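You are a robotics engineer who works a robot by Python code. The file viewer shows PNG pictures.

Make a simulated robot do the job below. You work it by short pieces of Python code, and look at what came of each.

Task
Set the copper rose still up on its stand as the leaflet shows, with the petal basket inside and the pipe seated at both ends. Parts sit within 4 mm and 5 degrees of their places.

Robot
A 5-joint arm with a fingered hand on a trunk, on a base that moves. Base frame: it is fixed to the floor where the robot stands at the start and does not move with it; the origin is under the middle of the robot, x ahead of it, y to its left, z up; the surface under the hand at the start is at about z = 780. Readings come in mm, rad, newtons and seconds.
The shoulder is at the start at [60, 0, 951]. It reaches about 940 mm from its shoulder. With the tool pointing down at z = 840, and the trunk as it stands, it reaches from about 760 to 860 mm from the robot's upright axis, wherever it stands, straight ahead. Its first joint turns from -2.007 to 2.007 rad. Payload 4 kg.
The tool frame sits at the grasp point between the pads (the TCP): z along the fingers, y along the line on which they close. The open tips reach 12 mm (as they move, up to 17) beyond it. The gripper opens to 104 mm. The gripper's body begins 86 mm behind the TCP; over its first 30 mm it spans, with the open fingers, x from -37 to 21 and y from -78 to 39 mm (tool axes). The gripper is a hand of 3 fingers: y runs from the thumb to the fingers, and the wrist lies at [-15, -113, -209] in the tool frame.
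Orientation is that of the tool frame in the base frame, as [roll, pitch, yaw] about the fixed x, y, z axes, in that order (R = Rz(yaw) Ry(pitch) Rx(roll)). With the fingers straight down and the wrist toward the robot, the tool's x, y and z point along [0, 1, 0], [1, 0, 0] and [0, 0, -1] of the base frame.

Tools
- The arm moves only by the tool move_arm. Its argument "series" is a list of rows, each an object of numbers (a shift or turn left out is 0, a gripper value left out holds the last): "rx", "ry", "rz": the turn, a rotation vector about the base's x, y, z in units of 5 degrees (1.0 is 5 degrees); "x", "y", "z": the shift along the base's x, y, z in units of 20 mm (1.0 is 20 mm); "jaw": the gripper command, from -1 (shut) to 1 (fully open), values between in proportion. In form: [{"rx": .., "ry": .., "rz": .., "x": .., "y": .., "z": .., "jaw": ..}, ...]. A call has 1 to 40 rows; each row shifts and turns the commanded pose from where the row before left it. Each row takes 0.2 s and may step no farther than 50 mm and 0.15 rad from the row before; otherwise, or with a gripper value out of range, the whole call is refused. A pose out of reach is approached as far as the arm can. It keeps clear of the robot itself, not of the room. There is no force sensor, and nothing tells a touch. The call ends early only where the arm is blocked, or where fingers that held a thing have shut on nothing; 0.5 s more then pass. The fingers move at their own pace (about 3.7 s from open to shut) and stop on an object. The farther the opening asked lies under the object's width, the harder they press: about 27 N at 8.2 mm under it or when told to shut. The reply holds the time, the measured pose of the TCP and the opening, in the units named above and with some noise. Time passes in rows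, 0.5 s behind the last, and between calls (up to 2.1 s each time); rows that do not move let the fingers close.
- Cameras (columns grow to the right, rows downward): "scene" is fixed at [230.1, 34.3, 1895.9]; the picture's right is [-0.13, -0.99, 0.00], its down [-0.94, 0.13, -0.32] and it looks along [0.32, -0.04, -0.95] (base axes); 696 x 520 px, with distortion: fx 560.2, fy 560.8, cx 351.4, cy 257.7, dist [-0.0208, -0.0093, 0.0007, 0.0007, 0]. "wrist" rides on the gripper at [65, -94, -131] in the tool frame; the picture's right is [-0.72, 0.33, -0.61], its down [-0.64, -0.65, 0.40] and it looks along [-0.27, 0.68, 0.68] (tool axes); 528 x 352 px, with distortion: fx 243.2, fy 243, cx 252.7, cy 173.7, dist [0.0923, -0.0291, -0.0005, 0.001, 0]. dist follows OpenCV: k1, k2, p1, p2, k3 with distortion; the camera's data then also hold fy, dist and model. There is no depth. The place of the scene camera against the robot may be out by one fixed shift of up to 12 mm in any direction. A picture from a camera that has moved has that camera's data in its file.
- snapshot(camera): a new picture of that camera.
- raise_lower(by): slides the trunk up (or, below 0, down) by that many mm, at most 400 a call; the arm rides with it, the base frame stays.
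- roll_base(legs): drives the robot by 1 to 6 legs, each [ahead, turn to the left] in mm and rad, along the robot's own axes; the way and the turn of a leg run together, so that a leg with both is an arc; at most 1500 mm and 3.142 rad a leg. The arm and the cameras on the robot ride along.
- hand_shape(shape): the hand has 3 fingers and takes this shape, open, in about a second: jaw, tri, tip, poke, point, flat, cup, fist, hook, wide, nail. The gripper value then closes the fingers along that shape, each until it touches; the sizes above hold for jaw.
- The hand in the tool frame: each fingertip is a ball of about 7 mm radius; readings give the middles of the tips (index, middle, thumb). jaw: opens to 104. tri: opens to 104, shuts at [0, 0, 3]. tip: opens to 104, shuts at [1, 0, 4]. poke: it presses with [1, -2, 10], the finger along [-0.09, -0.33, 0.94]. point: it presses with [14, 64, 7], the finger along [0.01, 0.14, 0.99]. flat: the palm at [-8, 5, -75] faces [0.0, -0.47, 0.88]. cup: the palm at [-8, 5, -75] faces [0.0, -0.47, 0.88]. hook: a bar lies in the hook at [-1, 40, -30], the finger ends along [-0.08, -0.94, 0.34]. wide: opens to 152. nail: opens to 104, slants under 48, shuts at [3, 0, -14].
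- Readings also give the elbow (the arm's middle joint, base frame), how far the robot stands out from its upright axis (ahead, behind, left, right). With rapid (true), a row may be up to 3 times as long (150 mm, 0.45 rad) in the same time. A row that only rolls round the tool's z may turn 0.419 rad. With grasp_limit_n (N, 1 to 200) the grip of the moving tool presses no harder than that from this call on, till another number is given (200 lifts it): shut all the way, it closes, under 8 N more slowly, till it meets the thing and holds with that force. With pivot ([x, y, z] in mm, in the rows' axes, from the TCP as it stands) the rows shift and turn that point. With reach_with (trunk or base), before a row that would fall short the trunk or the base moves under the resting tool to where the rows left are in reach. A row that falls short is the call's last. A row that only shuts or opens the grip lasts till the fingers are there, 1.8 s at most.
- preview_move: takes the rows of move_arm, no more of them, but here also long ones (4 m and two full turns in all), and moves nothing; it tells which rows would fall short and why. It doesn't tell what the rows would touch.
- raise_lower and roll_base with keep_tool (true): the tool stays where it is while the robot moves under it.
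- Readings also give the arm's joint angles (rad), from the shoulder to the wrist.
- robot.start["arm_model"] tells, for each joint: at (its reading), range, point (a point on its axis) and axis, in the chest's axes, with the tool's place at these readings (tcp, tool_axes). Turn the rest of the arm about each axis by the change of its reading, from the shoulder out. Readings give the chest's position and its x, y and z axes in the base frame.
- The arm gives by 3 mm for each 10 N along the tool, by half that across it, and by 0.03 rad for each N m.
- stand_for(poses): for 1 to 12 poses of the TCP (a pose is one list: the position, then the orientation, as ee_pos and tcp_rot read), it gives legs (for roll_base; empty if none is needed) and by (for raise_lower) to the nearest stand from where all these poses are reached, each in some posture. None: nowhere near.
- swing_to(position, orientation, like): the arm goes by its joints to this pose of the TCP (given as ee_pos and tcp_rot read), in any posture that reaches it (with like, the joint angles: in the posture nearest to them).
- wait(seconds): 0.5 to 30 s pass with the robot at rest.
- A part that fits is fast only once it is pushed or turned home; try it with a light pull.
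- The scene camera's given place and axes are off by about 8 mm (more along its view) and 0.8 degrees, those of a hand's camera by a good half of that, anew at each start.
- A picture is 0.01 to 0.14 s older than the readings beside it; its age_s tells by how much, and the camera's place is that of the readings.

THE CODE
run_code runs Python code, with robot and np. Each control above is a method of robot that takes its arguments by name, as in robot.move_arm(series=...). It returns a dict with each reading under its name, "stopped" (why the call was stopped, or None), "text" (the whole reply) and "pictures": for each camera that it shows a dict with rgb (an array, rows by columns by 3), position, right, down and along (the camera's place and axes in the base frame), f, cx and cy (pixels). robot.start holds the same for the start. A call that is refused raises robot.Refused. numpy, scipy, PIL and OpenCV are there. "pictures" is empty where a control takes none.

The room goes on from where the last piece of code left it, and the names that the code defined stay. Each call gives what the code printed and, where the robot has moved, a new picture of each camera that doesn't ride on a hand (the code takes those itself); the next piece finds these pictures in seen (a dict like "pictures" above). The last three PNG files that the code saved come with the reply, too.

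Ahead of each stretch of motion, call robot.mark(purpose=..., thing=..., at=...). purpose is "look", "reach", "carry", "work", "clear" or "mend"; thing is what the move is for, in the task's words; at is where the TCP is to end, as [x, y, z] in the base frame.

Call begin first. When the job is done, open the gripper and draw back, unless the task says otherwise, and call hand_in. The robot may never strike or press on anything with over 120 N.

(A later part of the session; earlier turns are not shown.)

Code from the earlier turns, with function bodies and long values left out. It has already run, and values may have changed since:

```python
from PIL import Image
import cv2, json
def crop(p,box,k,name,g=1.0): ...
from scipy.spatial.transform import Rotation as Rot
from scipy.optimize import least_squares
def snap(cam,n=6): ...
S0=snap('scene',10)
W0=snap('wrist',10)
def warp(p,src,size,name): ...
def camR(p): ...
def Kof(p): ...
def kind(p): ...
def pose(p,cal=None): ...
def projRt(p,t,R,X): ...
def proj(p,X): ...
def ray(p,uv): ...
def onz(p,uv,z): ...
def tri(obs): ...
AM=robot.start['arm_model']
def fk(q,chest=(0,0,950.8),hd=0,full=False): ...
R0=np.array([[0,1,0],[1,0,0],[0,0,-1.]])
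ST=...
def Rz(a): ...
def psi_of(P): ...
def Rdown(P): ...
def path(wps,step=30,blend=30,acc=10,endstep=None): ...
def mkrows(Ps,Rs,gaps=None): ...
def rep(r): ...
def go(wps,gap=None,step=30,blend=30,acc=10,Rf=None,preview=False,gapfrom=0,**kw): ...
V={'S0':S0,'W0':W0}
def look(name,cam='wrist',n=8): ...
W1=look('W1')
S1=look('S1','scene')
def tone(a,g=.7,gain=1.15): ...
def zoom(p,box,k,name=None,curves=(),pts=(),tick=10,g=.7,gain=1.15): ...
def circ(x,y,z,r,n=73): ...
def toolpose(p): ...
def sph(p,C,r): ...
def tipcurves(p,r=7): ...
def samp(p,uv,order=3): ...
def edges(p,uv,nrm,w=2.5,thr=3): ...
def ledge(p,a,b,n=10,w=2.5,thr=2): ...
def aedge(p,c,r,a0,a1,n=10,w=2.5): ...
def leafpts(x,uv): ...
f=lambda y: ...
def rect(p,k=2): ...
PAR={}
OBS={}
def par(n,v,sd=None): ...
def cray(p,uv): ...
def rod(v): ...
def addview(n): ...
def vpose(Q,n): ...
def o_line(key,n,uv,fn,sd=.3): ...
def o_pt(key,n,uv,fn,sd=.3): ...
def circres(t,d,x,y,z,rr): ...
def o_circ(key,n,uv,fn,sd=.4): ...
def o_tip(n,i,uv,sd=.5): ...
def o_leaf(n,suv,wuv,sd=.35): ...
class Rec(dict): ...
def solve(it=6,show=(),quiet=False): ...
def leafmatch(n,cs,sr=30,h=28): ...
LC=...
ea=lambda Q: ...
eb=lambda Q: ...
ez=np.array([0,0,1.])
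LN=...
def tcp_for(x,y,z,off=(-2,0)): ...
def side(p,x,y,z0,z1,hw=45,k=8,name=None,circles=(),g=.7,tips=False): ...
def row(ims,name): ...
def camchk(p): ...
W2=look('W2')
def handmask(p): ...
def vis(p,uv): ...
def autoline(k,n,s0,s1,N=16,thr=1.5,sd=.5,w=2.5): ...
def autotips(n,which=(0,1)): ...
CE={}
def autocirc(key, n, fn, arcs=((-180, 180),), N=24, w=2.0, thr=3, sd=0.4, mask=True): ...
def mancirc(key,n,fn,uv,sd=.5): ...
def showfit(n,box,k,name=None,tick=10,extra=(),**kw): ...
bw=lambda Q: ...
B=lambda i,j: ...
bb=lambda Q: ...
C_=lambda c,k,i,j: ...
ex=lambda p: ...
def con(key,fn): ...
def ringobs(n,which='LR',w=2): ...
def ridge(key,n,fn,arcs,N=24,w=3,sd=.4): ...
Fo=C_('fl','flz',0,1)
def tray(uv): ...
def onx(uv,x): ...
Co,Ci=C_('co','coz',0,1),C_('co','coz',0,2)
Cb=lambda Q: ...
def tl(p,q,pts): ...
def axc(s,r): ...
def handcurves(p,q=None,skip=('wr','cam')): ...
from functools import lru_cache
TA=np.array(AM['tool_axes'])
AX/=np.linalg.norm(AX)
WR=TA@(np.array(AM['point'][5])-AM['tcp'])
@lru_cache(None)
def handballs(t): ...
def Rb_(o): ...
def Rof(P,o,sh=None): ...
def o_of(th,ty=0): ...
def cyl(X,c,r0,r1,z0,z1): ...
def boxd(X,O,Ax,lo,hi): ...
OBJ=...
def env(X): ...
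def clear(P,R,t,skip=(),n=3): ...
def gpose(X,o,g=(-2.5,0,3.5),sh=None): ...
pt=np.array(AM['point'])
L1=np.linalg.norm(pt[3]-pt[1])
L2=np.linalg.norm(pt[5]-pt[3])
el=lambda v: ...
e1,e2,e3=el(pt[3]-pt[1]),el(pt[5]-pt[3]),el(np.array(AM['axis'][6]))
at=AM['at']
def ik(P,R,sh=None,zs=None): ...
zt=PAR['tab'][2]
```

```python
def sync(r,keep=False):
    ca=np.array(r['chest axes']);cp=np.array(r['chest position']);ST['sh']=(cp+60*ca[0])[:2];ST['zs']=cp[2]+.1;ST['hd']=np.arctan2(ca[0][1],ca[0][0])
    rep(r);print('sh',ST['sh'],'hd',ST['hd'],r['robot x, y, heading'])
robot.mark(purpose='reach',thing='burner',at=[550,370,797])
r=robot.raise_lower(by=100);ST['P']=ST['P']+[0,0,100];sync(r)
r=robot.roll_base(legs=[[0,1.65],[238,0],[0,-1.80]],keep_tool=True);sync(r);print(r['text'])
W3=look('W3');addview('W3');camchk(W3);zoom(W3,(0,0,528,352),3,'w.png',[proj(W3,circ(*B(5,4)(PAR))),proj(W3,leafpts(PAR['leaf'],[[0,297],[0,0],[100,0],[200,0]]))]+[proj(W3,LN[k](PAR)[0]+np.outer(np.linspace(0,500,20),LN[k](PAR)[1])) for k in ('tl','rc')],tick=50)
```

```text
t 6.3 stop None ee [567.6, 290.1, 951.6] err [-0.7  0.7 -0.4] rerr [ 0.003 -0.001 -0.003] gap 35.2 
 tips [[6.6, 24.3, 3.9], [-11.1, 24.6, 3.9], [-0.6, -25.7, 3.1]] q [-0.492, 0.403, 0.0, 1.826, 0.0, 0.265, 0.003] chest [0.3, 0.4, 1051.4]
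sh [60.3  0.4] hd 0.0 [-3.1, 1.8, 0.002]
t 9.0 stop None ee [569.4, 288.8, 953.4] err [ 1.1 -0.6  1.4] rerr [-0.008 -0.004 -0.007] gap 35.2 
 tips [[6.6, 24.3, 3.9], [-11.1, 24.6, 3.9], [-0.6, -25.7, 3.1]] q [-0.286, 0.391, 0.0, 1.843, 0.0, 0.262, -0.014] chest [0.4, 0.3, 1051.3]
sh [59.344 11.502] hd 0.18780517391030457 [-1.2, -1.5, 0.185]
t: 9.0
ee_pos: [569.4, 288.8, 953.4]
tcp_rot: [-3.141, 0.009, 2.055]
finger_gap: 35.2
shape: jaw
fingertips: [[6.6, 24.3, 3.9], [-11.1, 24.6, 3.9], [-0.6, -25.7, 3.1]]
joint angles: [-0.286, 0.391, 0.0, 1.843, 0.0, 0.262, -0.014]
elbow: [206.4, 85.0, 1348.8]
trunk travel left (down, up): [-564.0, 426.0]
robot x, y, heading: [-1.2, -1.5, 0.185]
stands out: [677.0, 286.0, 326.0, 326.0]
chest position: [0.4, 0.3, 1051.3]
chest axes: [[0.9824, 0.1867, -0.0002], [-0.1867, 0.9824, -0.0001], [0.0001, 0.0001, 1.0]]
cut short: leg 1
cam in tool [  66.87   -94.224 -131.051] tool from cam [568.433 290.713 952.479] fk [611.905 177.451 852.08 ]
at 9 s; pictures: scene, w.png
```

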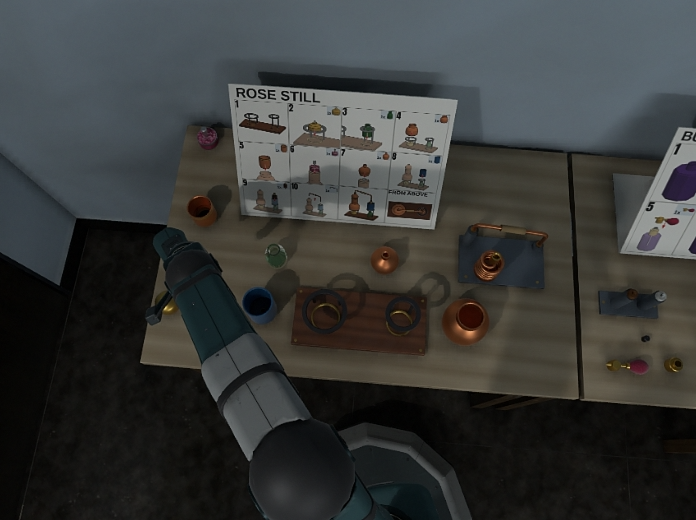

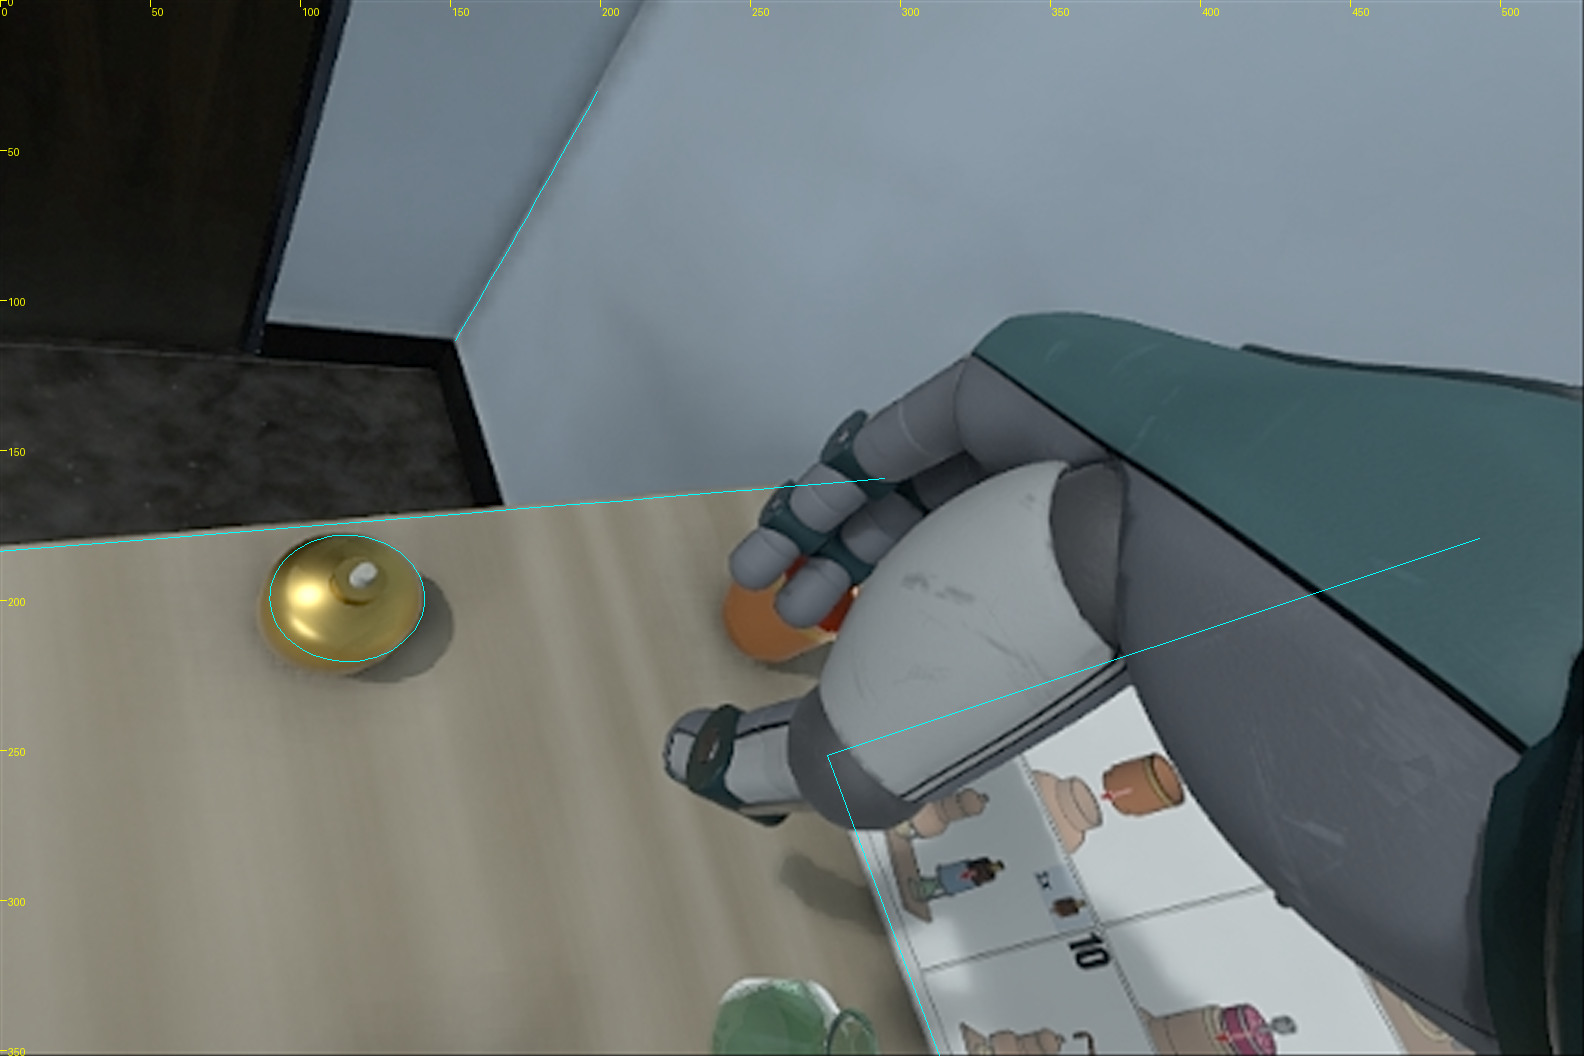

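```python
def resync(r):
    sync(r);P=np.array(r['ee_pos']);R=Rot.from_euler('xyz',r['tcp_rot']).as_matrix();ST['P']=P;ST['R']=R
    ST['o']=least_squares(lambda o:Rb_(o)[2]-R[2],ST.get('o',[0,0])).x;print('o',ST['o'],'yaw misfit',Rot.from_matrix(Rof(P,ST['o'])@R.T).as_rotvec())
def camchk(p):
    Rm=Rot.from_euler('xyz',p['rd']['tcp_rot']).as_matrix(); print('cam in tool',Rm.T@(p['position']-p['rd']['ee_pos']),'tool from cam',toolpose(p)[0],'fk',fk(p['rd']['joint angles'],p['rd']['chest position'],ST['hd'])[0])
r=robot.roll_base(legs=[[0,-1.68],[-238,0],[0,1.342]]);resync(r);print(r['text'][-200:])
W4=look('W4');addview('W4');camchk(W4)
def ctx(p):
    cs=[leafpts(PAR['leaf'],np.r_[np.linspace([0,297],[0,0],20),np.linspace([0,0],[420,0],20)])]+[LN[k](PAR)[0]+np.outer(np.linspace(0,L,30),LN[k](PAR)[1]) for k,L in (('tl',550),('rc',600),('tb',860),('tf',860))];t,R=pose(p);out=[]
    for X in cs:
        c=(X-t)@R;X=X[c[:,2]>.5*np.linalg.norm(c,axis=1)]
        if len(X)>1: out.append(proj(p,X))
    return out
zoom(W4,(0,0,528,352),3,'w.png',[proj(W4,circ(*B(5,4)(PAR)))]+ctx(W4),tick=50)
```

```text
t 18.2 stop None ee [616.2, 318.9, 952.6] err [47.9 29.5  0.6] rerr [-0.008 -0.002 -0.34 ] gap 35.2 
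 tips [[6.6, 24.3, 3.9], [-11.1, 24.6, 3.9], [-0.6, -25.7, 3.1]] q [-0.284, 0.391, 0.0, 1.841, 0.0, 0.262, -0.016] chest [-15.5, 232.0, 1050.1]
sh [ 43.87  223.342] hd -0.14481043664256252 [-15.1, 232.7, -0.143]
o [ 0.001 -0.013] yaw misfit [-0.    -0.    -0.001]
, y, heading: [-15.1, 232.7, -0.143]
stands out: [677.0, 286.0, 326.0, 326.0]
chest position: [-15.5, 232.0, 1050.1]
chest axes: [[0.9895, -0.1443, -0.0001], [0.1443, 0.9895, 0.0], [0.0001, 0.0, 1.0]]
cam in tool [  66.027  -94.398 -131.276] tool from cam [615.467 319.726 951.773] fk [616.573 318.186 952.195]
at 18 s; pictures: scene, w.png
```

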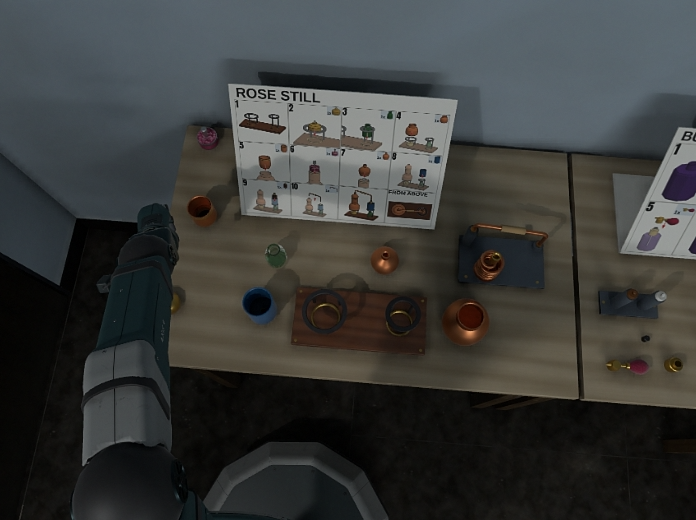

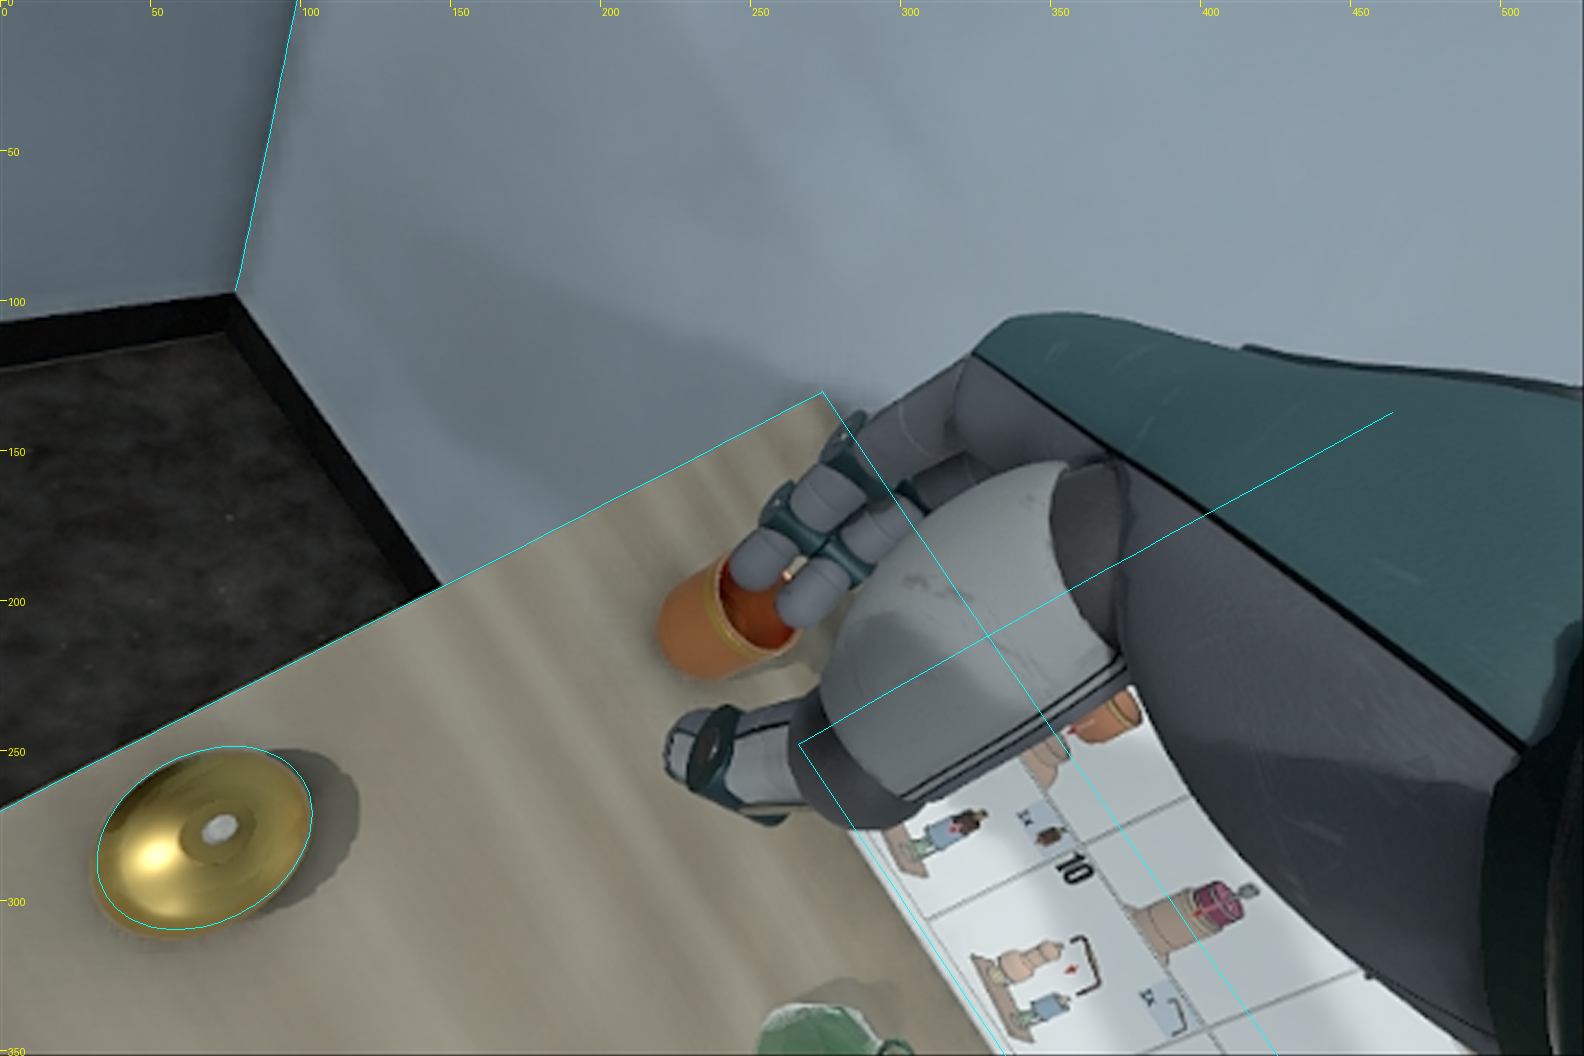

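```python
TCT=np.array([65.3,-94,-131.4])
RCT=Rot.from_matrix([Rot.from_euler('xyz',p['rd']['tcp_rot']).as_matrix().T@camR(p) for p in (W0,W1,W2,W3,W4)]).mean().as_matrix()
print(autoline('tl','W3',0,350),autoline('skl','W3',-260,-20),autoline('skb','W3',20,200),autoline('rc','W3',50,600),leafmatch('W3',LC,8))
print(autoline('tl','W4',80,500),autoline('skl','W4',-260,-20),autoline('skb','W4',20,450),autoline('rc','W4',50,600),leafmatch('W4',LC,8))
for n in ('W3','W4'):
    autocirc('bt',n,B(5,4),[(110,250)],w=2,sd=.6);autocirc('bb',n,bb,[(-70,70)],w=2,sd=.6)
par('col',[732,283]);par('colz',[839,26,23,26,790,20]);Ko,Ki=C_('col','colz',0,1),C_('col','colz',0,2)
solve(show=['tab','wick','bur','burz','burb','L','Rr','Lz','Rz','bras','tipoff']+['aW%d'%i for i in range(5)])
ST['P'],ST['R']=toolpose(W4);ST['o']=least_squares(lambda o:Rb_(o)[2]-ST['R'][2],[0,0]).x;print(ST['o'],Rot.from_matrix(Rof(ST['P'],ST['o'])@ST['R'].T).as_rotvec())
def go(wps,o=None,gap=None,step=30,blend=30,acc=10,ofr=(0,1),preview=False,gapfrom=0,t=None,skip=(),minclear=None,**kw):
    o0=np.array(ST['o'],float);o1=o0 if o is None else np.array(o,float)
    for _ in range(30):
        Ps,fr=path(wps,step,blend,acc);f=np.clip((fr-ofr[0])/(ofr[1]-ofr[0]),0,1)
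        if ofr!=(0,1): f=.5*f+.5*f*f*(3-2*f)
        Rs=[Rof(p,o0+(o1-o0)*u) for p,u in zip(Ps,f)]
        rows=mkrows(Ps,Rs,[gap if u>=gapfrom else None for u in fr])
        if max(np.linalg.norm([r['rx'],r['ry'],r['rz']]) for r in rows)<1.6: break
        step*=.9;acc*=.85
    t=t or round(ST['last']['fingertips'][0][1] if gap is None else gap/2+7)
    cl=min((clear(p,r,t,skip,1)[0]+(i,) for i,(p,r) in enumerate(zip(Ps,Rs))));q=np.array([ik(p,r) for p,r in zip(Ps,Rs)])
    print('rows',len(rows),'clearance',cl,'q',q.min(0),q.max(0))
    if preview: print(robot.preview_move(series=rows)['text']);return Ps,Rs
    if minclear is not None and cl[0]<minclear: raise RuntimeError('too close')
    r=robot.move_arm(series=rows,**kw);ST['P']=Ps[-1];ST['R']=Rs[-1];ST['o']=o1;rep(r)
    ex=[l for l in r['text'].split('\n') if l.split(':')[0] not in robot.start]
    if ex: print(ex)
    return r
def hdir(R): h=R[:,2]*[1,1,0];return h/np.linalg.norm(h)
zt=PAR['tab'][2]
for th,ty in [(74,2),(76,2),(76,1),(78,1)]:
    o=o_of(th,ty);h=9.8+8.6*np.sin(np.radians(th))-31*np.radians(ty);pl=gpose([*PAR['L'],zt+12+h+6],o)
    print(th,ty,h,clear(*gpose([*PAR['bur'],zt+h],o),38,[],2),clear(*pl,28,['brassL'],3))
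    Pg,Rg=gpose([*PAR['bur'],zt+h],o);Bs,N=handballs(38);d=env(Pg+Bs[:,:3]@Rg.T)['table']-Bs[:,3];print('  ',{str(k):round(d[N==k].min(),1) for k in set(N)})
oB=o_of(75.5,2);hB=17.1;Pg,Rg=gpose([*PAR['bur'],zt+hB],oB)
_=go([Pg+[5,-8,100],Pg+[0,0,48]],oB,gap=68,blend=60,preview=True)
```

```text
13 16 16 16 5
15 13 16 11 6
poor: {('tb', 'S0'): 1.4}
scene [ -4.618   2.312 -17.913  -0.923   6.3    -5.584] +- [1.7 1.9 1.9 1.6 1.5 2.2]
wrist [-0.235  4.526 -0.516 -0.491 -6.147  7.611] +- [0.7 0.8 1.2 2.1 1.4 1.6]
tab [433.483 433.576 778.74   -0.212 552.221] +- [1.28 0.82 1.14 0.   1.12]
wick [568.578 287.935 821.938] +- [1.05 0.72 1.07]
bur [549.626 370.088] +- [1.05 0.74]
burz [815.151 809.853   3.124   7.986  23.929 800.264] +- [1.09 1.16 0.24 0.22 0.33 1.19]
burb [781.795  24.313] +- [1.07 0.31]
L [476.249  51.643] +- [1.03 0.73]
Rr [444.754 -94.758] +- [1.17 0.91]
Lz [850.114  43.997  34.908 846.171] +- [1.84 0.18 0.18 1.92]
Rz [880.687  33.31   24.301 875.67 ] +- [2.22 0.22 0.26 2.25]
bras [793.429  27.242  24.141] +- [1.89 0.25 0.24]
tipoff [0.31  0.012 0.269] +- [0.64 0.65 0.65]
aW0 [-0.003  0.033 -0.426  0.     0.001  0.   ] +- [0.39 0.37 0.4  0.   0.   0.  ]
aW1 [ 0.374  0.726 -0.014  0.    -0.    -0.001] +- [0.33 0.29 0.32 0.   0.   0.  ]
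aW2 [-0.21  -0.303  0.016  0.     0.001  0.001] +- [0.3  0.28 0.34 0.   0.   0.  ]
aW3 [-0.304 -0.636 -0.067 -0.001  0.    -0.002] +- [0.3  0.29 0.33 0.   0.   0.  ]
aW4 [ 0.153  0.166  0.303 -0.    -0.001  0.001] +- [0.32 0.32 0.35 0.   0.   0.  ]
[ 0.001 -0.013] [-0.     0.     0.001]
74 2 16.98474644883306 [(2.8, 'table', 'mid'), (74.0, 'cooler', 'palm2')] [(0.9, 'ringL', 'idx'), (7.4, 'postL1', 'idx'), (7.5, 'board', 'mid')]
   {'palm1': np.float64(38.8), 'cam': np.float64(61.6), 'idx': np.float64(19.4), 'wr': np.float64(11.4), 'palm2': np.float64(23.7), 'mid': np.float64(2.8), 'palm3': np.float64(13.9), 'thumb': np.float64(10.5)}
76 2 17.062439109737085 [(2.8, 'table', 'mid'), (73.5, 'cooler', 'palm2')] [(2.1, 'ringL', 'idx'), (7.5, 'board', 'mid'), (7.8, 'postL1', 'idx')]
   {'palm1': np.float64(36.3), 'cam': np.float64(56.9), 'idx': np.float64(19.6), 'wr': np.float64(6.4), 'palm2': np.float64(21.0), 'mid': np.float64(2.8), 'palm3': np.float64(11.2), 'thumb': np.float64(10.5)}
76 1 17.60349117785533 [(2.7, 'table', 'mid'), (73.4, 'cooler', 'palm2')] [(2.2, 'ringL', 'idx'), (7.5, 'board', 'mid'), (7.8, 'postL1', 'idx')]
   {'palm1': np.float64(36.4), 'cam': np.float64(58.7), 'idx': np.float64(19.4), 'wr': np.float64(8.1), 'palm2': np.float64(21.2), 'mid': np.float64(2.7), 'palm3': np.float64(11.4), 'thumb': np.float64(11.8)}
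78 1 17.67101729819249 [(2.7, 'table', 'mid'), (73.1, 'cooler', 'palm2')] [(3.4, 'ringL', 'idx'), (7.5, 'board', 'mid'), (8.1, 'postL1', 'idx')]
   {'palm1': np.float64(33.9), 'cam': np.float64(54.0), 'idx': np.float64(19.6), 'wr': np.float64(3.2), 'palm2': np.float64(18.2), 'mid': np.float64(2.7), 'palm3': np.float64(8.4), 'thumb': np.float64(11.8)}
rows 16 clearance (51.0, 'table', 'mid', 15) q [ 0.334  1.853 -1.484] [0.88  2.404 0.25 ]
every row is in reach
fingertips at the last pose, as now bent (base frame): [[571.0, 356.0, 853.0], [568.0, 352.0, 836.0], [530.0, 387.0, 845.0]]
at 18 s; pictures: scene
```

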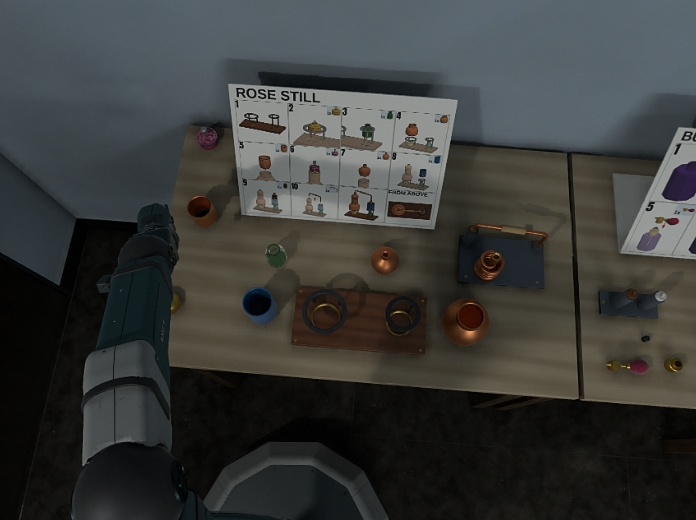

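```python
oB=o_of(76,1.5);hB=17.3;ZT=780.;Pg,Rg=gpose([*PAR['bur'],ZT+hB],oB)
go([Pg+[3,-5,90],Pg+[0,0,32]],oB,gap=68,blend=60,minclear=10)
W5=look('W5');addview('W5');camchk(W5);print(toolpose(W5)[0]-ST['P'],Rot.from_matrix(toolpose(W5)[1]@ST['R'].T).as_rotvec())
S5=look('S5','scene');addview('S5')
zoom(W5,(0,0,528,352),3,'w.png',[proj(W5,circ(*f(PAR))) for f in (B(5,4),B(0,3),bb)]+ctx(W5)+tipcurves(W5),tick=50)
row([zoom(S5,(130,260,290,430),5.5,None,c,g=.5) for c in ((),handcurves(S5,W5,()))],'a.png')
```

```text
rows 17 clearance (36.0, 'table', 'mid', 16) q [ 0.34   1.853 -1.512] [0.933 2.396 0.251]
t 22.0 stop None ee [549.3, 367.2, 833.2] err [ 1.5 -0.8  0.6] rerr [-0.001 -0.001 -0.002] gap 67.0 
 tips [[6.0, 41.5, 4.4], [-10.8, 40.8, 3.6], [0.0, -42.7, 2.6]] q [-0.353, 0.934, 0.0, 2.325, 0.0, -1.511, 1.4] chest [-15.4, 232.2, 1050.1]
["joints allow a turn about the tool's z of: [0.0, 0.0]"]
cam in tool [  65.618  -94.502 -130.958] tool from cam [549.252 367.885 833.402] fk [548.806 368.29  832.638]
[ 1.485 -0.119  0.831] [ 0.001 -0.001 -0.003]
at 22 s; pictures: scene, w.png, a.png
```

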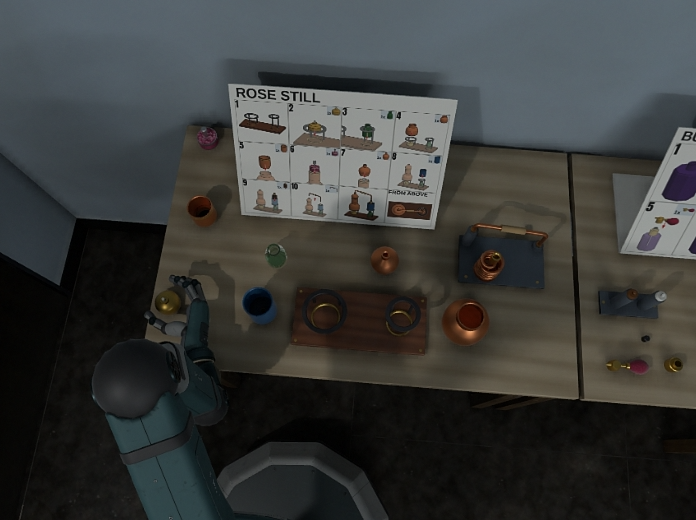

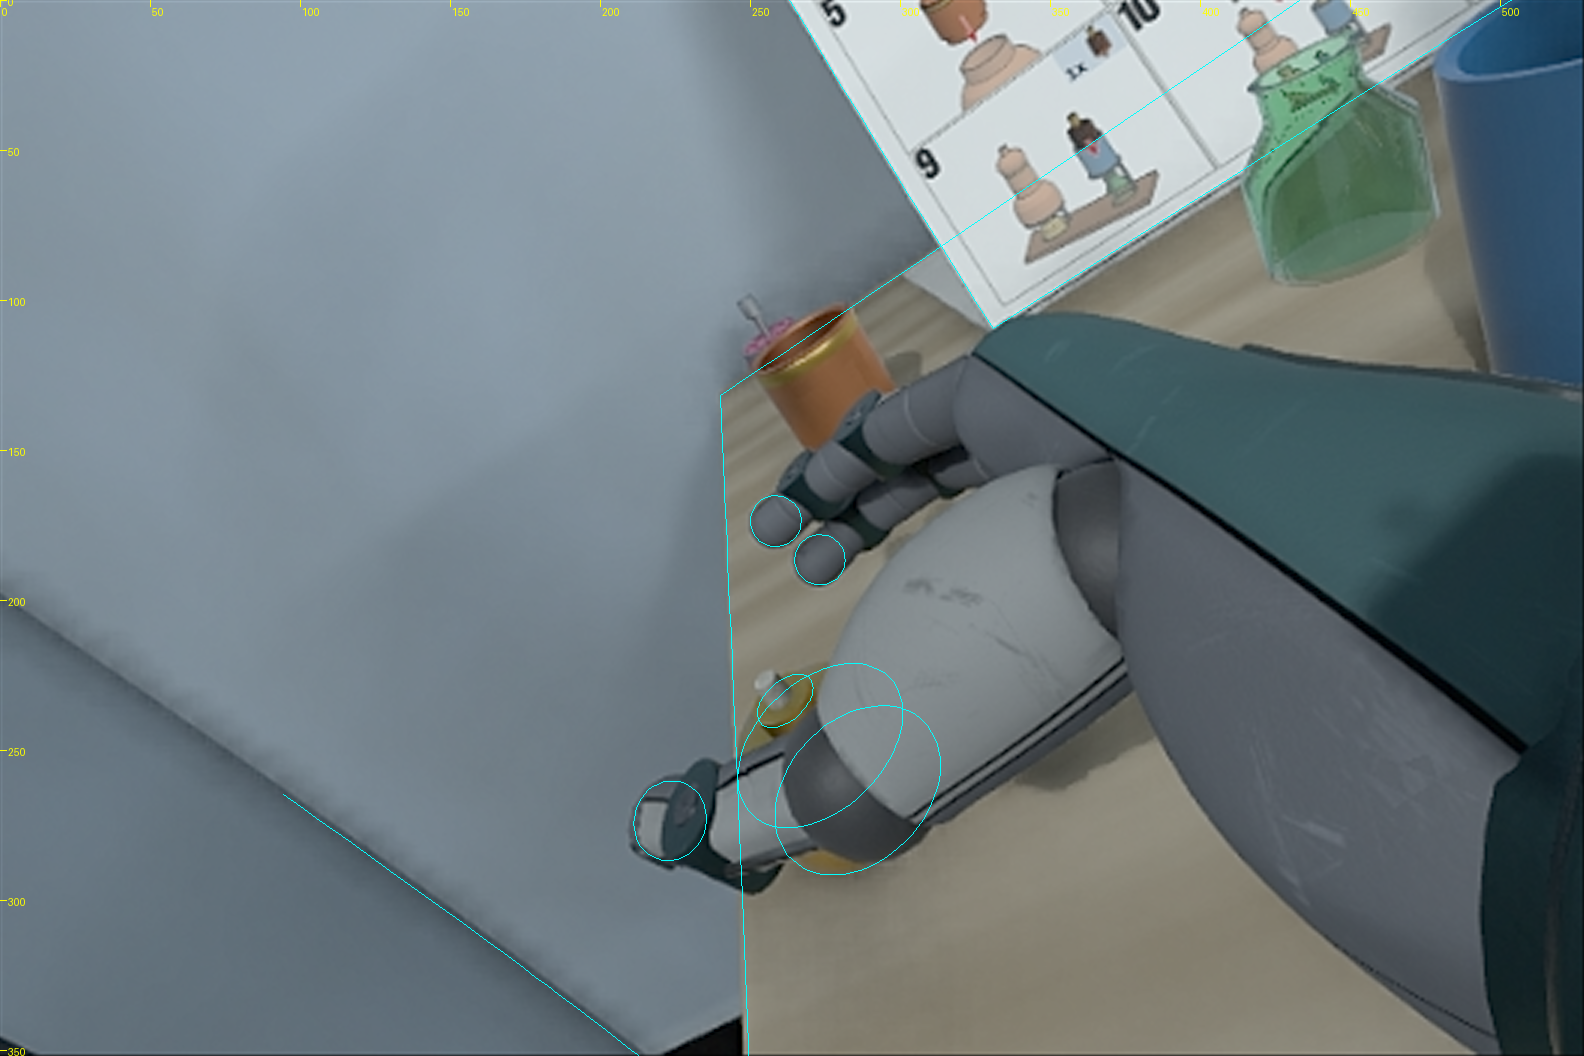

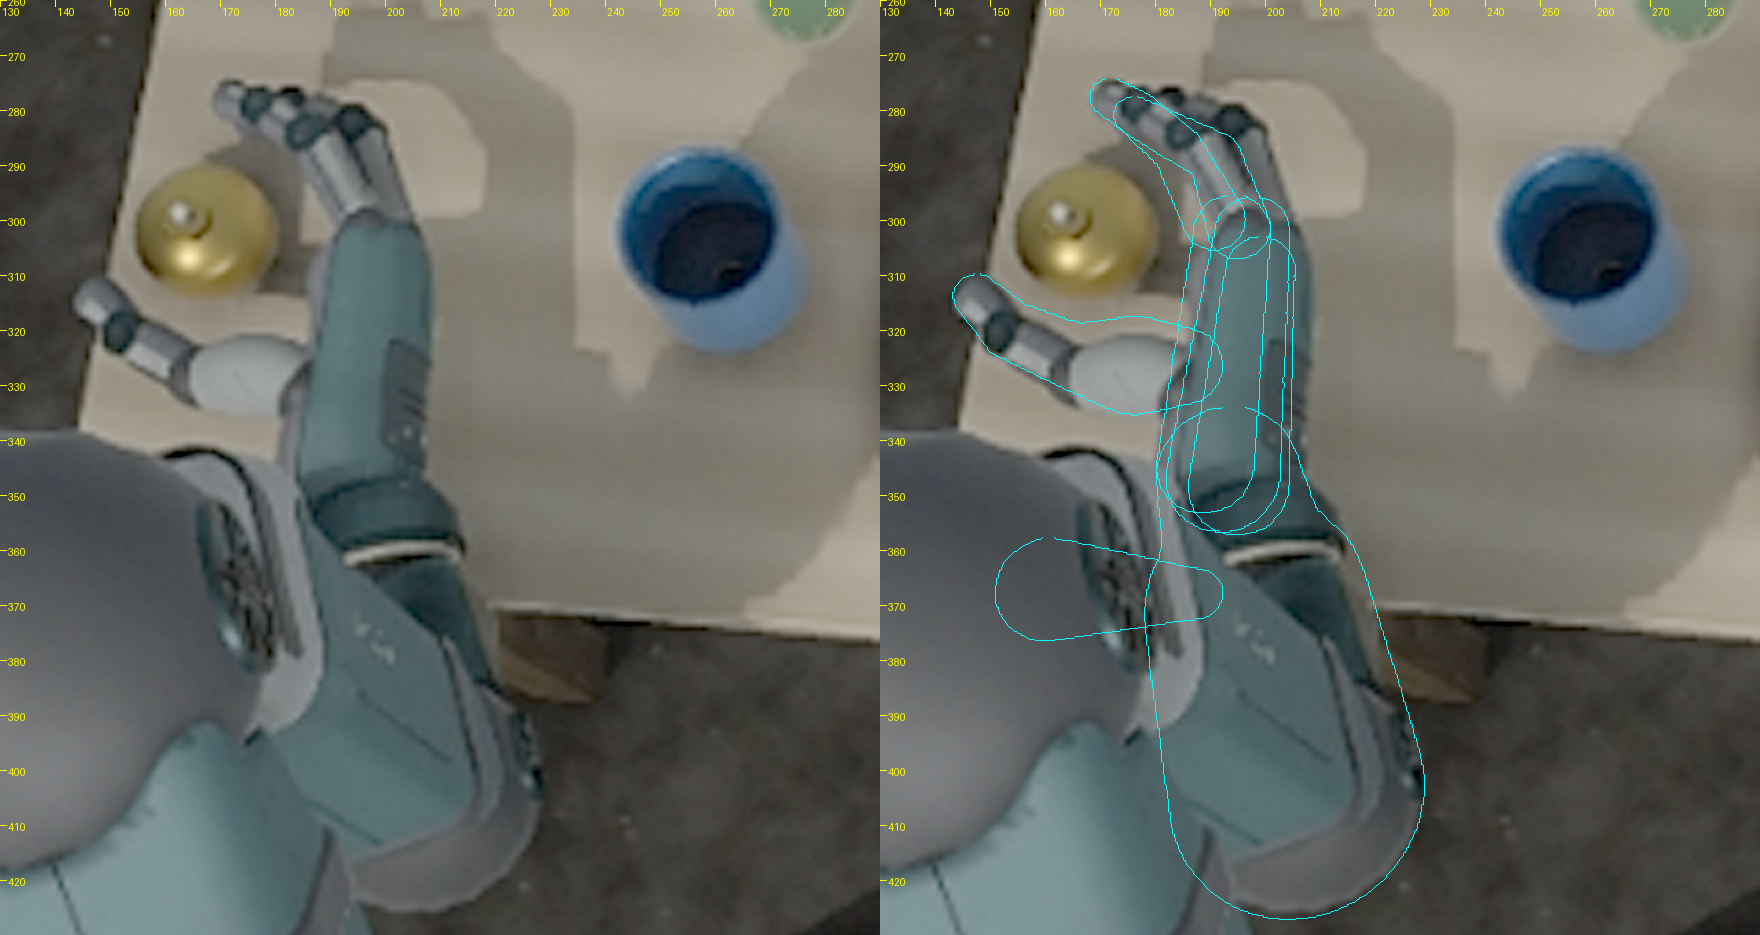

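```python
print(autoline('tl','W5',20,500,N=30),autoline('rc','W5',50,600),leafmatch('W5',LC,8));autotips('W5')
def o_stip(sn,wn,i,uv,sd=.4):
    P,R=toolpose(V[wn]);T=np.array(V[wn]['rd']['fingertips'][i]);o_pt('stip%d'%i,sn,uv,lambda Q:P+Q['a'+wn][:3]+R@(T+Q['tipoff']),sd)
o_stip('S5','W5',0,(171.9,277.7));o_stip('S5','W5',2,(147.4,314.3))
o_pt('wick2','W5',(254.8,226.3),bw,.5)
autocirc('Fo','W5',Fo,[(-110,110)],w=2.5,sd=.8);autocirc('Ci','W5',Ci,[(-180,180)],N=36,w=3);autocirc('Co','W5',Co,[(90,270)],N=36,w=3)
PAR['col']=onz(S0,(199.2,205.6),839)[:2]
for w in (3,1.5):
    for n in ('S0','W0','W4','W5'): autocirc('Ki',n,Ki,[(-80,80)],w=w,N=36,mask=n!='W5');autocirc('Ko',n,Ko,[(100,260)],w=w*.6,N=36,sd=.6)
    solve(quiet=True)
solve(show=['tab','wick','bur','burz','burb','L','Rr','Lz','Rz','bras','tipoff','aW5','fl','flz','co','coz','col','colz'])
showfit('W5',(230,0,528,300),5,'w.png',20)
row([side(W5,*PAR['fl'],765,860,32,8),side(W5,*PAR['co'],765,870,35,7),side(W5,*PAR['col'],765,860,32,8)],'a.png')
row([side(p,*PAR['col'],740,880,35,6,circles=[Ko(PAR),Ki(PAR),(780,20)]) for p in (W0,W4,W3)],'b.png')
```

```text
23 15 5
poor: {('tb', 'S0'): 1.4, ('Ci', 'W5'): 3.2, ('Co', 'W5'): 1.8, ('Ki', 'W5'): 1.5}
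scene [ -6.58    1.723 -18.599  -1.535   8.132  -3.95 ] +- [1.2 1.6 1.6 1.3 1.  1.3]
wrist [ 0.142  3.804 -0.539 -2.782 -5.629  8.692] +- [0.4 0.4 0.8 1.  1.  1.2]
tab [434.339 433.73  779.451  -0.214 552.377] +- [0.89 0.53 0.8  0.   1.07]
wick [568.684 287.924 822.871] +- [0.76 0.46 0.68]
bur [550.039 370.055] +- [0.74 0.41]
burz [815.906 810.609   3.121   7.97   23.97  800.871] +- [0.8  0.9  0.24 0.22 0.33 0.94]
burb [782.29   24.188] +- [0.91 0.29]
L [476.064  51.789] +- [0.75 0.56]
Rr [444.288 -94.527] +- [0.83 0.79]
Lz [850.737  44.     34.914 846.789] +- [1.68 0.18 0.18 1.77]
Rz [881.399  33.314  24.301 876.384] +- [2.09 0.21 0.26 2.13]
bras [794.025  27.21   24.14 ] +- [1.79 0.24 0.24]
tipoff [0.087 0.251 0.065] +- [0.44 0.51 0.48]
aW5 [-0.141 -0.1    0.036 -0.     0.     0.001] +- [0.32 0.37 0.41 0.   0.   0.  ]
fl [618.511 138.634] +- [0.77 0.51]
flz [840.808  12.473  10.   ] +- [0.72 0.15 1.  ]
co [509.826 178.656] +- [0.7  0.45]
coz [854.889  29.739  26.667  29.572] +- [0.65 0.2  0.14 0.2 ]
col [734.088 284.655] +- [0.84 0.44]
colz [837.976  25.087  24.159  26.    790.     20.   ] +- [   0.64    0.33    0.26 1000.   1000.   1000.  ]
at 22 s; pictures: w.png, a.png, b.png
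```

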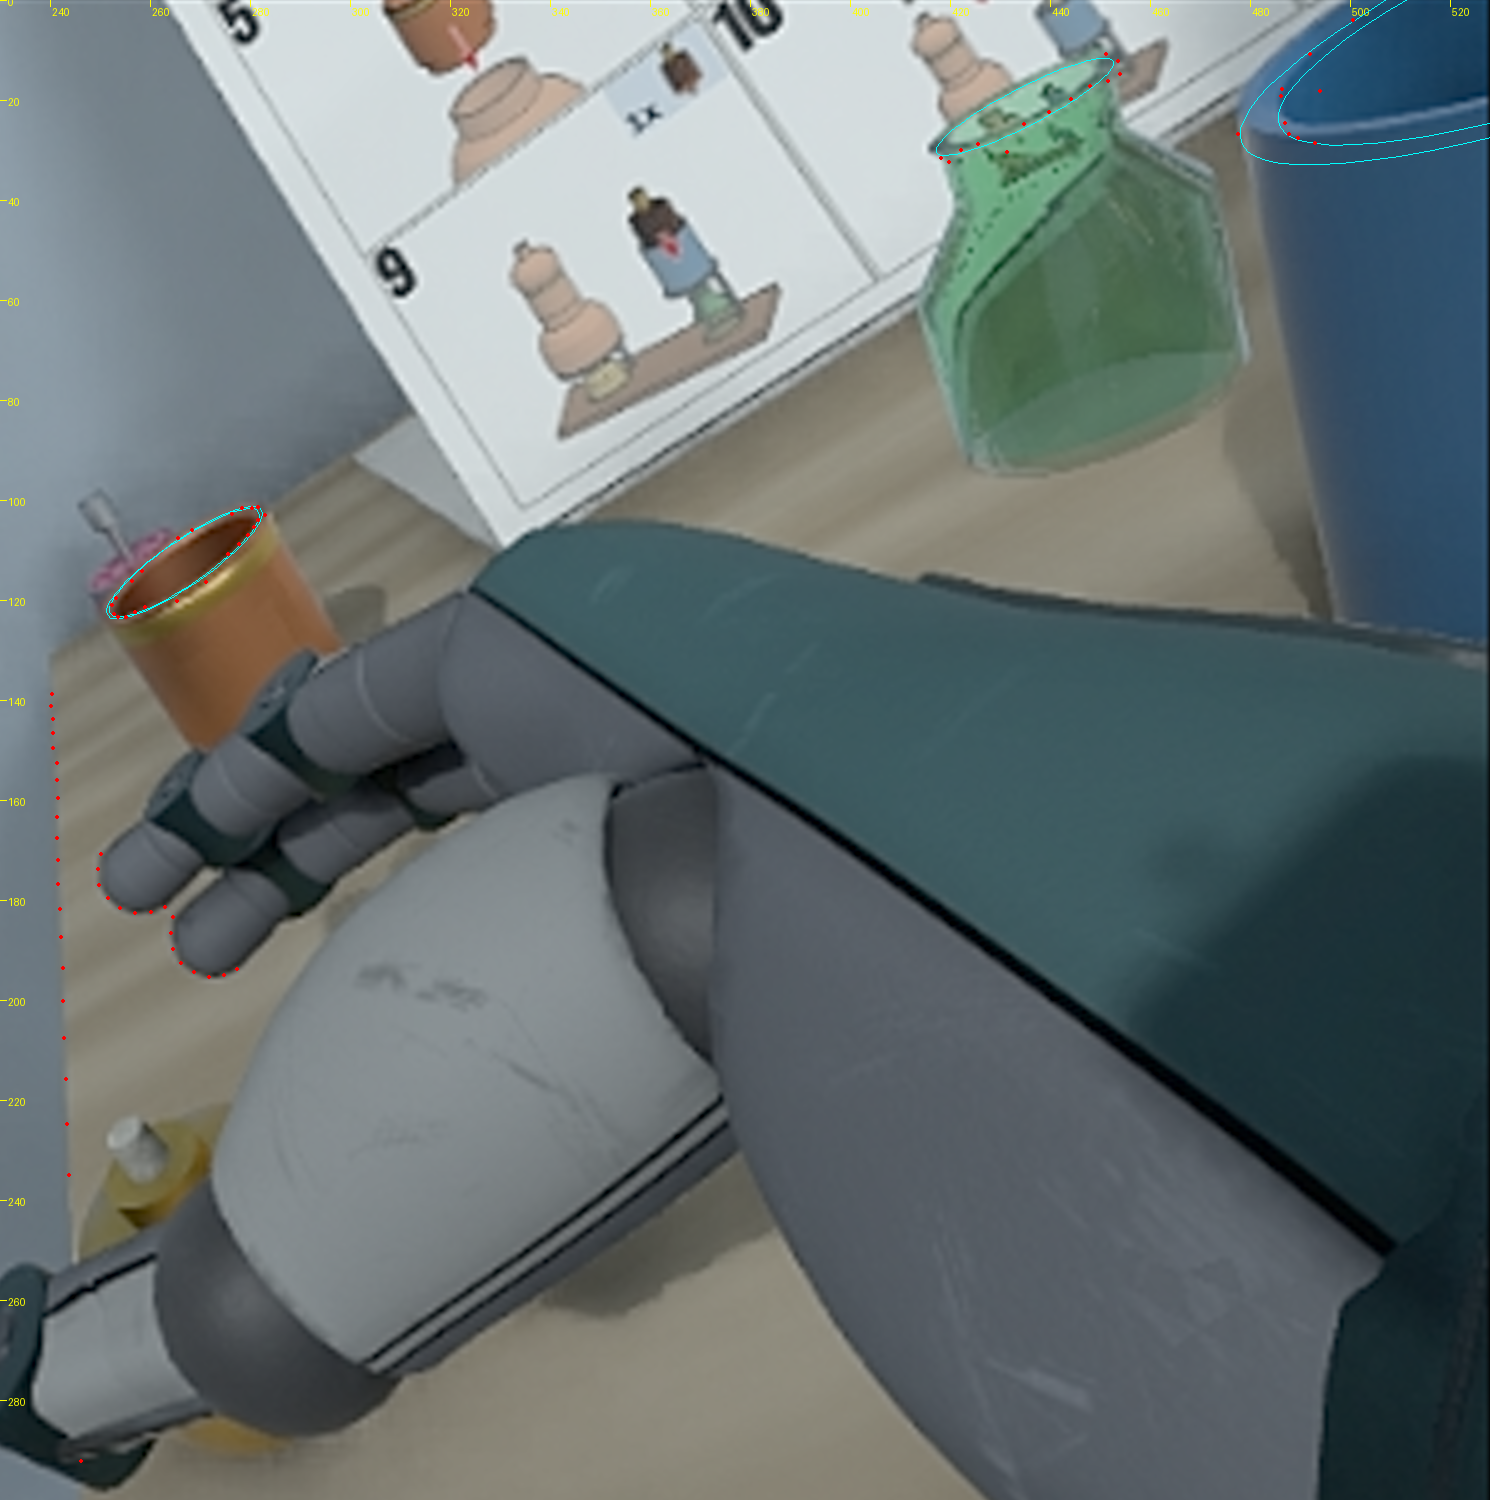

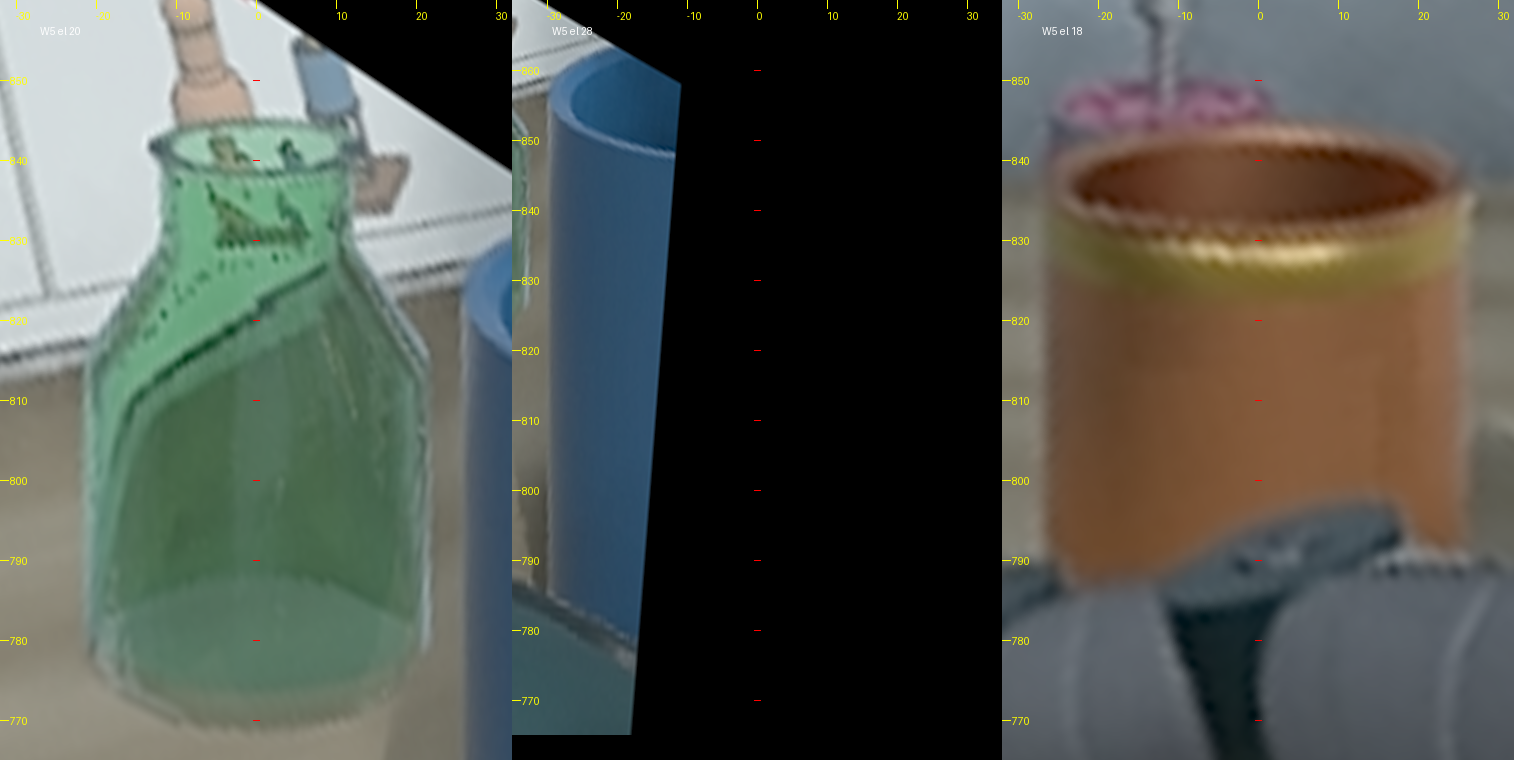

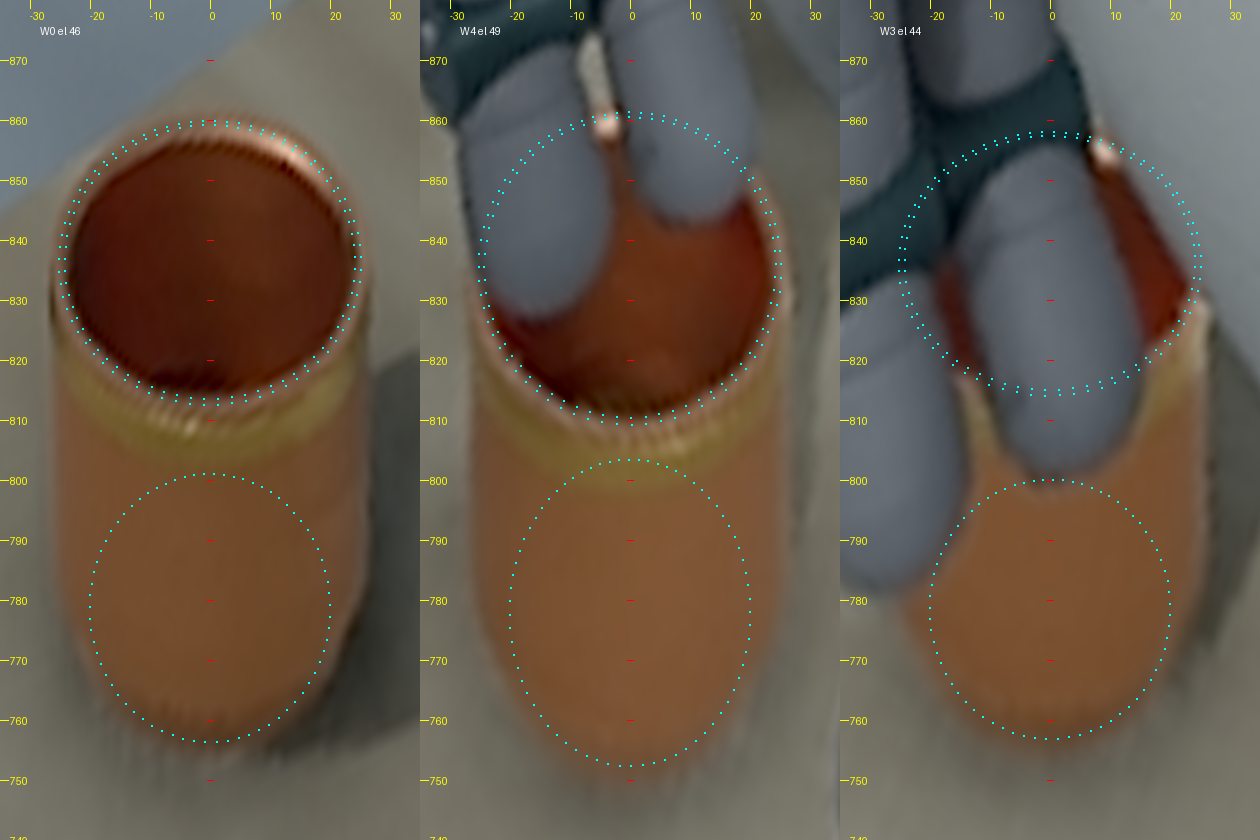

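```python
def drop(key,n=None):
    for D in (OBS,CE):
        for k in [k for k in D if k[0]==key and n in (None,k[1])]: del D[k]
drop('Ko');drop('Co','W5');drop('Fo','W5');PAR['colz'][2]=23
mancirc('Ci','W5',Ci,[(486,21.5),(490,24.3),(500,24.3),(512,22.3),(525,19.3),(488.5,14),(495,8),(503,2)],.6)
for w in (2,1.5):
    for n in ('S0','W0','W5'): autocirc('Ki',n,Ki,w=w,N=24,mask=False)
    autocirc('Ki','W4',Ki,[(-50,100)],w=w,N=24,mask=False);solve(quiet=True)
solve(show=['tab','wick','bur','burz','burb','coz','col','colz','flz'])
def here(p):
    P,R=toolpose(p);d=P-ST['P'];ST['P']=P;print('pos bias',d.round(2),'rot',Rot.from_matrix(R@ST['R'].T).as_rotvec().round(4))
def grip(gap,n=2,**kw):
    r=robot.move_arm(series=[{'jaw':float(np.clip(gap/52-1,-1,1))}]*n,**kw);rep(r);return r
here(W5)
Pg,Rg=gpose([*PAR['bur'],ZT+16.9],oB,(-2.5,-.3,3))
go([Pg],step=12,acc=5)
W6=look('W6');addview('W6');here(W6)
zoom(W6,(190,140,330,310),8,'a.png',[proj(W6,circ(*f(PAR))) for f in (B(5,4),B(0,3),bb)]+tipcurves(W6))
P,R=toolpose(W6);print([(P+R@t-np.r_[PAR['bur'],ZT]).round(1) for t in np.array(W6['rd']['fingertips'])])
```

```text
poor: {('tb', 'S0'): 1.4, ('Ki', 'W5'): 1.3}
scene [ -6.9     0.817 -18.314  -2.339   8.297  -3.903] +- [1.2 1.6 1.6 1.3 1.  1.3]
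wrist [ 0.161  3.701 -0.915 -2.883 -5.736  8.557] +- [0.4 0.4 0.8 1.  1.  1.2]
tab [434.244 433.676 779.737  -0.214 551.941] +- [0.9  0.53 0.8  0.   1.07]
wick [568.531 287.951 823.044] +- [0.76 0.47 0.68]
bur [549.844 370.113] +- [0.74 0.41]
burz [816.069 810.767   3.121   7.974  23.925 801.111] +- [0.8  0.9  0.24 0.22 0.33 0.95]
burb [782.454  24.228] +- [0.91 0.29]
coz [857.328  29.591  26.651  29.369] +- [0.67 0.2  0.14 0.2 ]
col [733.565 284.853] +- [0.83 0.43]
colz [837.214  26.     23.382  26.    790.     20.   ] +- [   0.64 1000.      0.12 1000.   1000.   1000.  ]
flz [840.795  12.387  10.   ] +- [0.9  0.16 1.  ]
pos bias [ 1.49 -0.12  0.83] rot [ 0.001 -0.001 -0.003]
rows 5 clearance (2.6, 'table', 'mid', 4) q [ 0.94   2.264 -1.558] [ 1.042  2.321 -1.512]
t 23.3 stop None ee [546.1, 368.5, 796.3] err [-2.4  0.3 -3.8] rerr [-0.    -0.002 -0.001] gap 67.0 
 tips [[6.0, 41.5, 4.4], [-10.8, 40.8, 3.6], [0.0, -42.7, 2.6]] q [-0.353, 1.049, 0.0, 2.264, 0.0, -1.564, 1.4] chest [-15.4, 232.2, 1050.1]
["joints allow a turn about the tool's z of: [0.0, 0.0]"]
pos bias [-1.69  0.77 -0.98] rot [ 0.001 -0.001  0.001]
[array([ 32.4, -23.3,  24.9]), array([ 29.1, -26.8,   8.8]), array([-34.1,  28.2,  17.3])]
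at 23 s; pictures: scene, a.png
```

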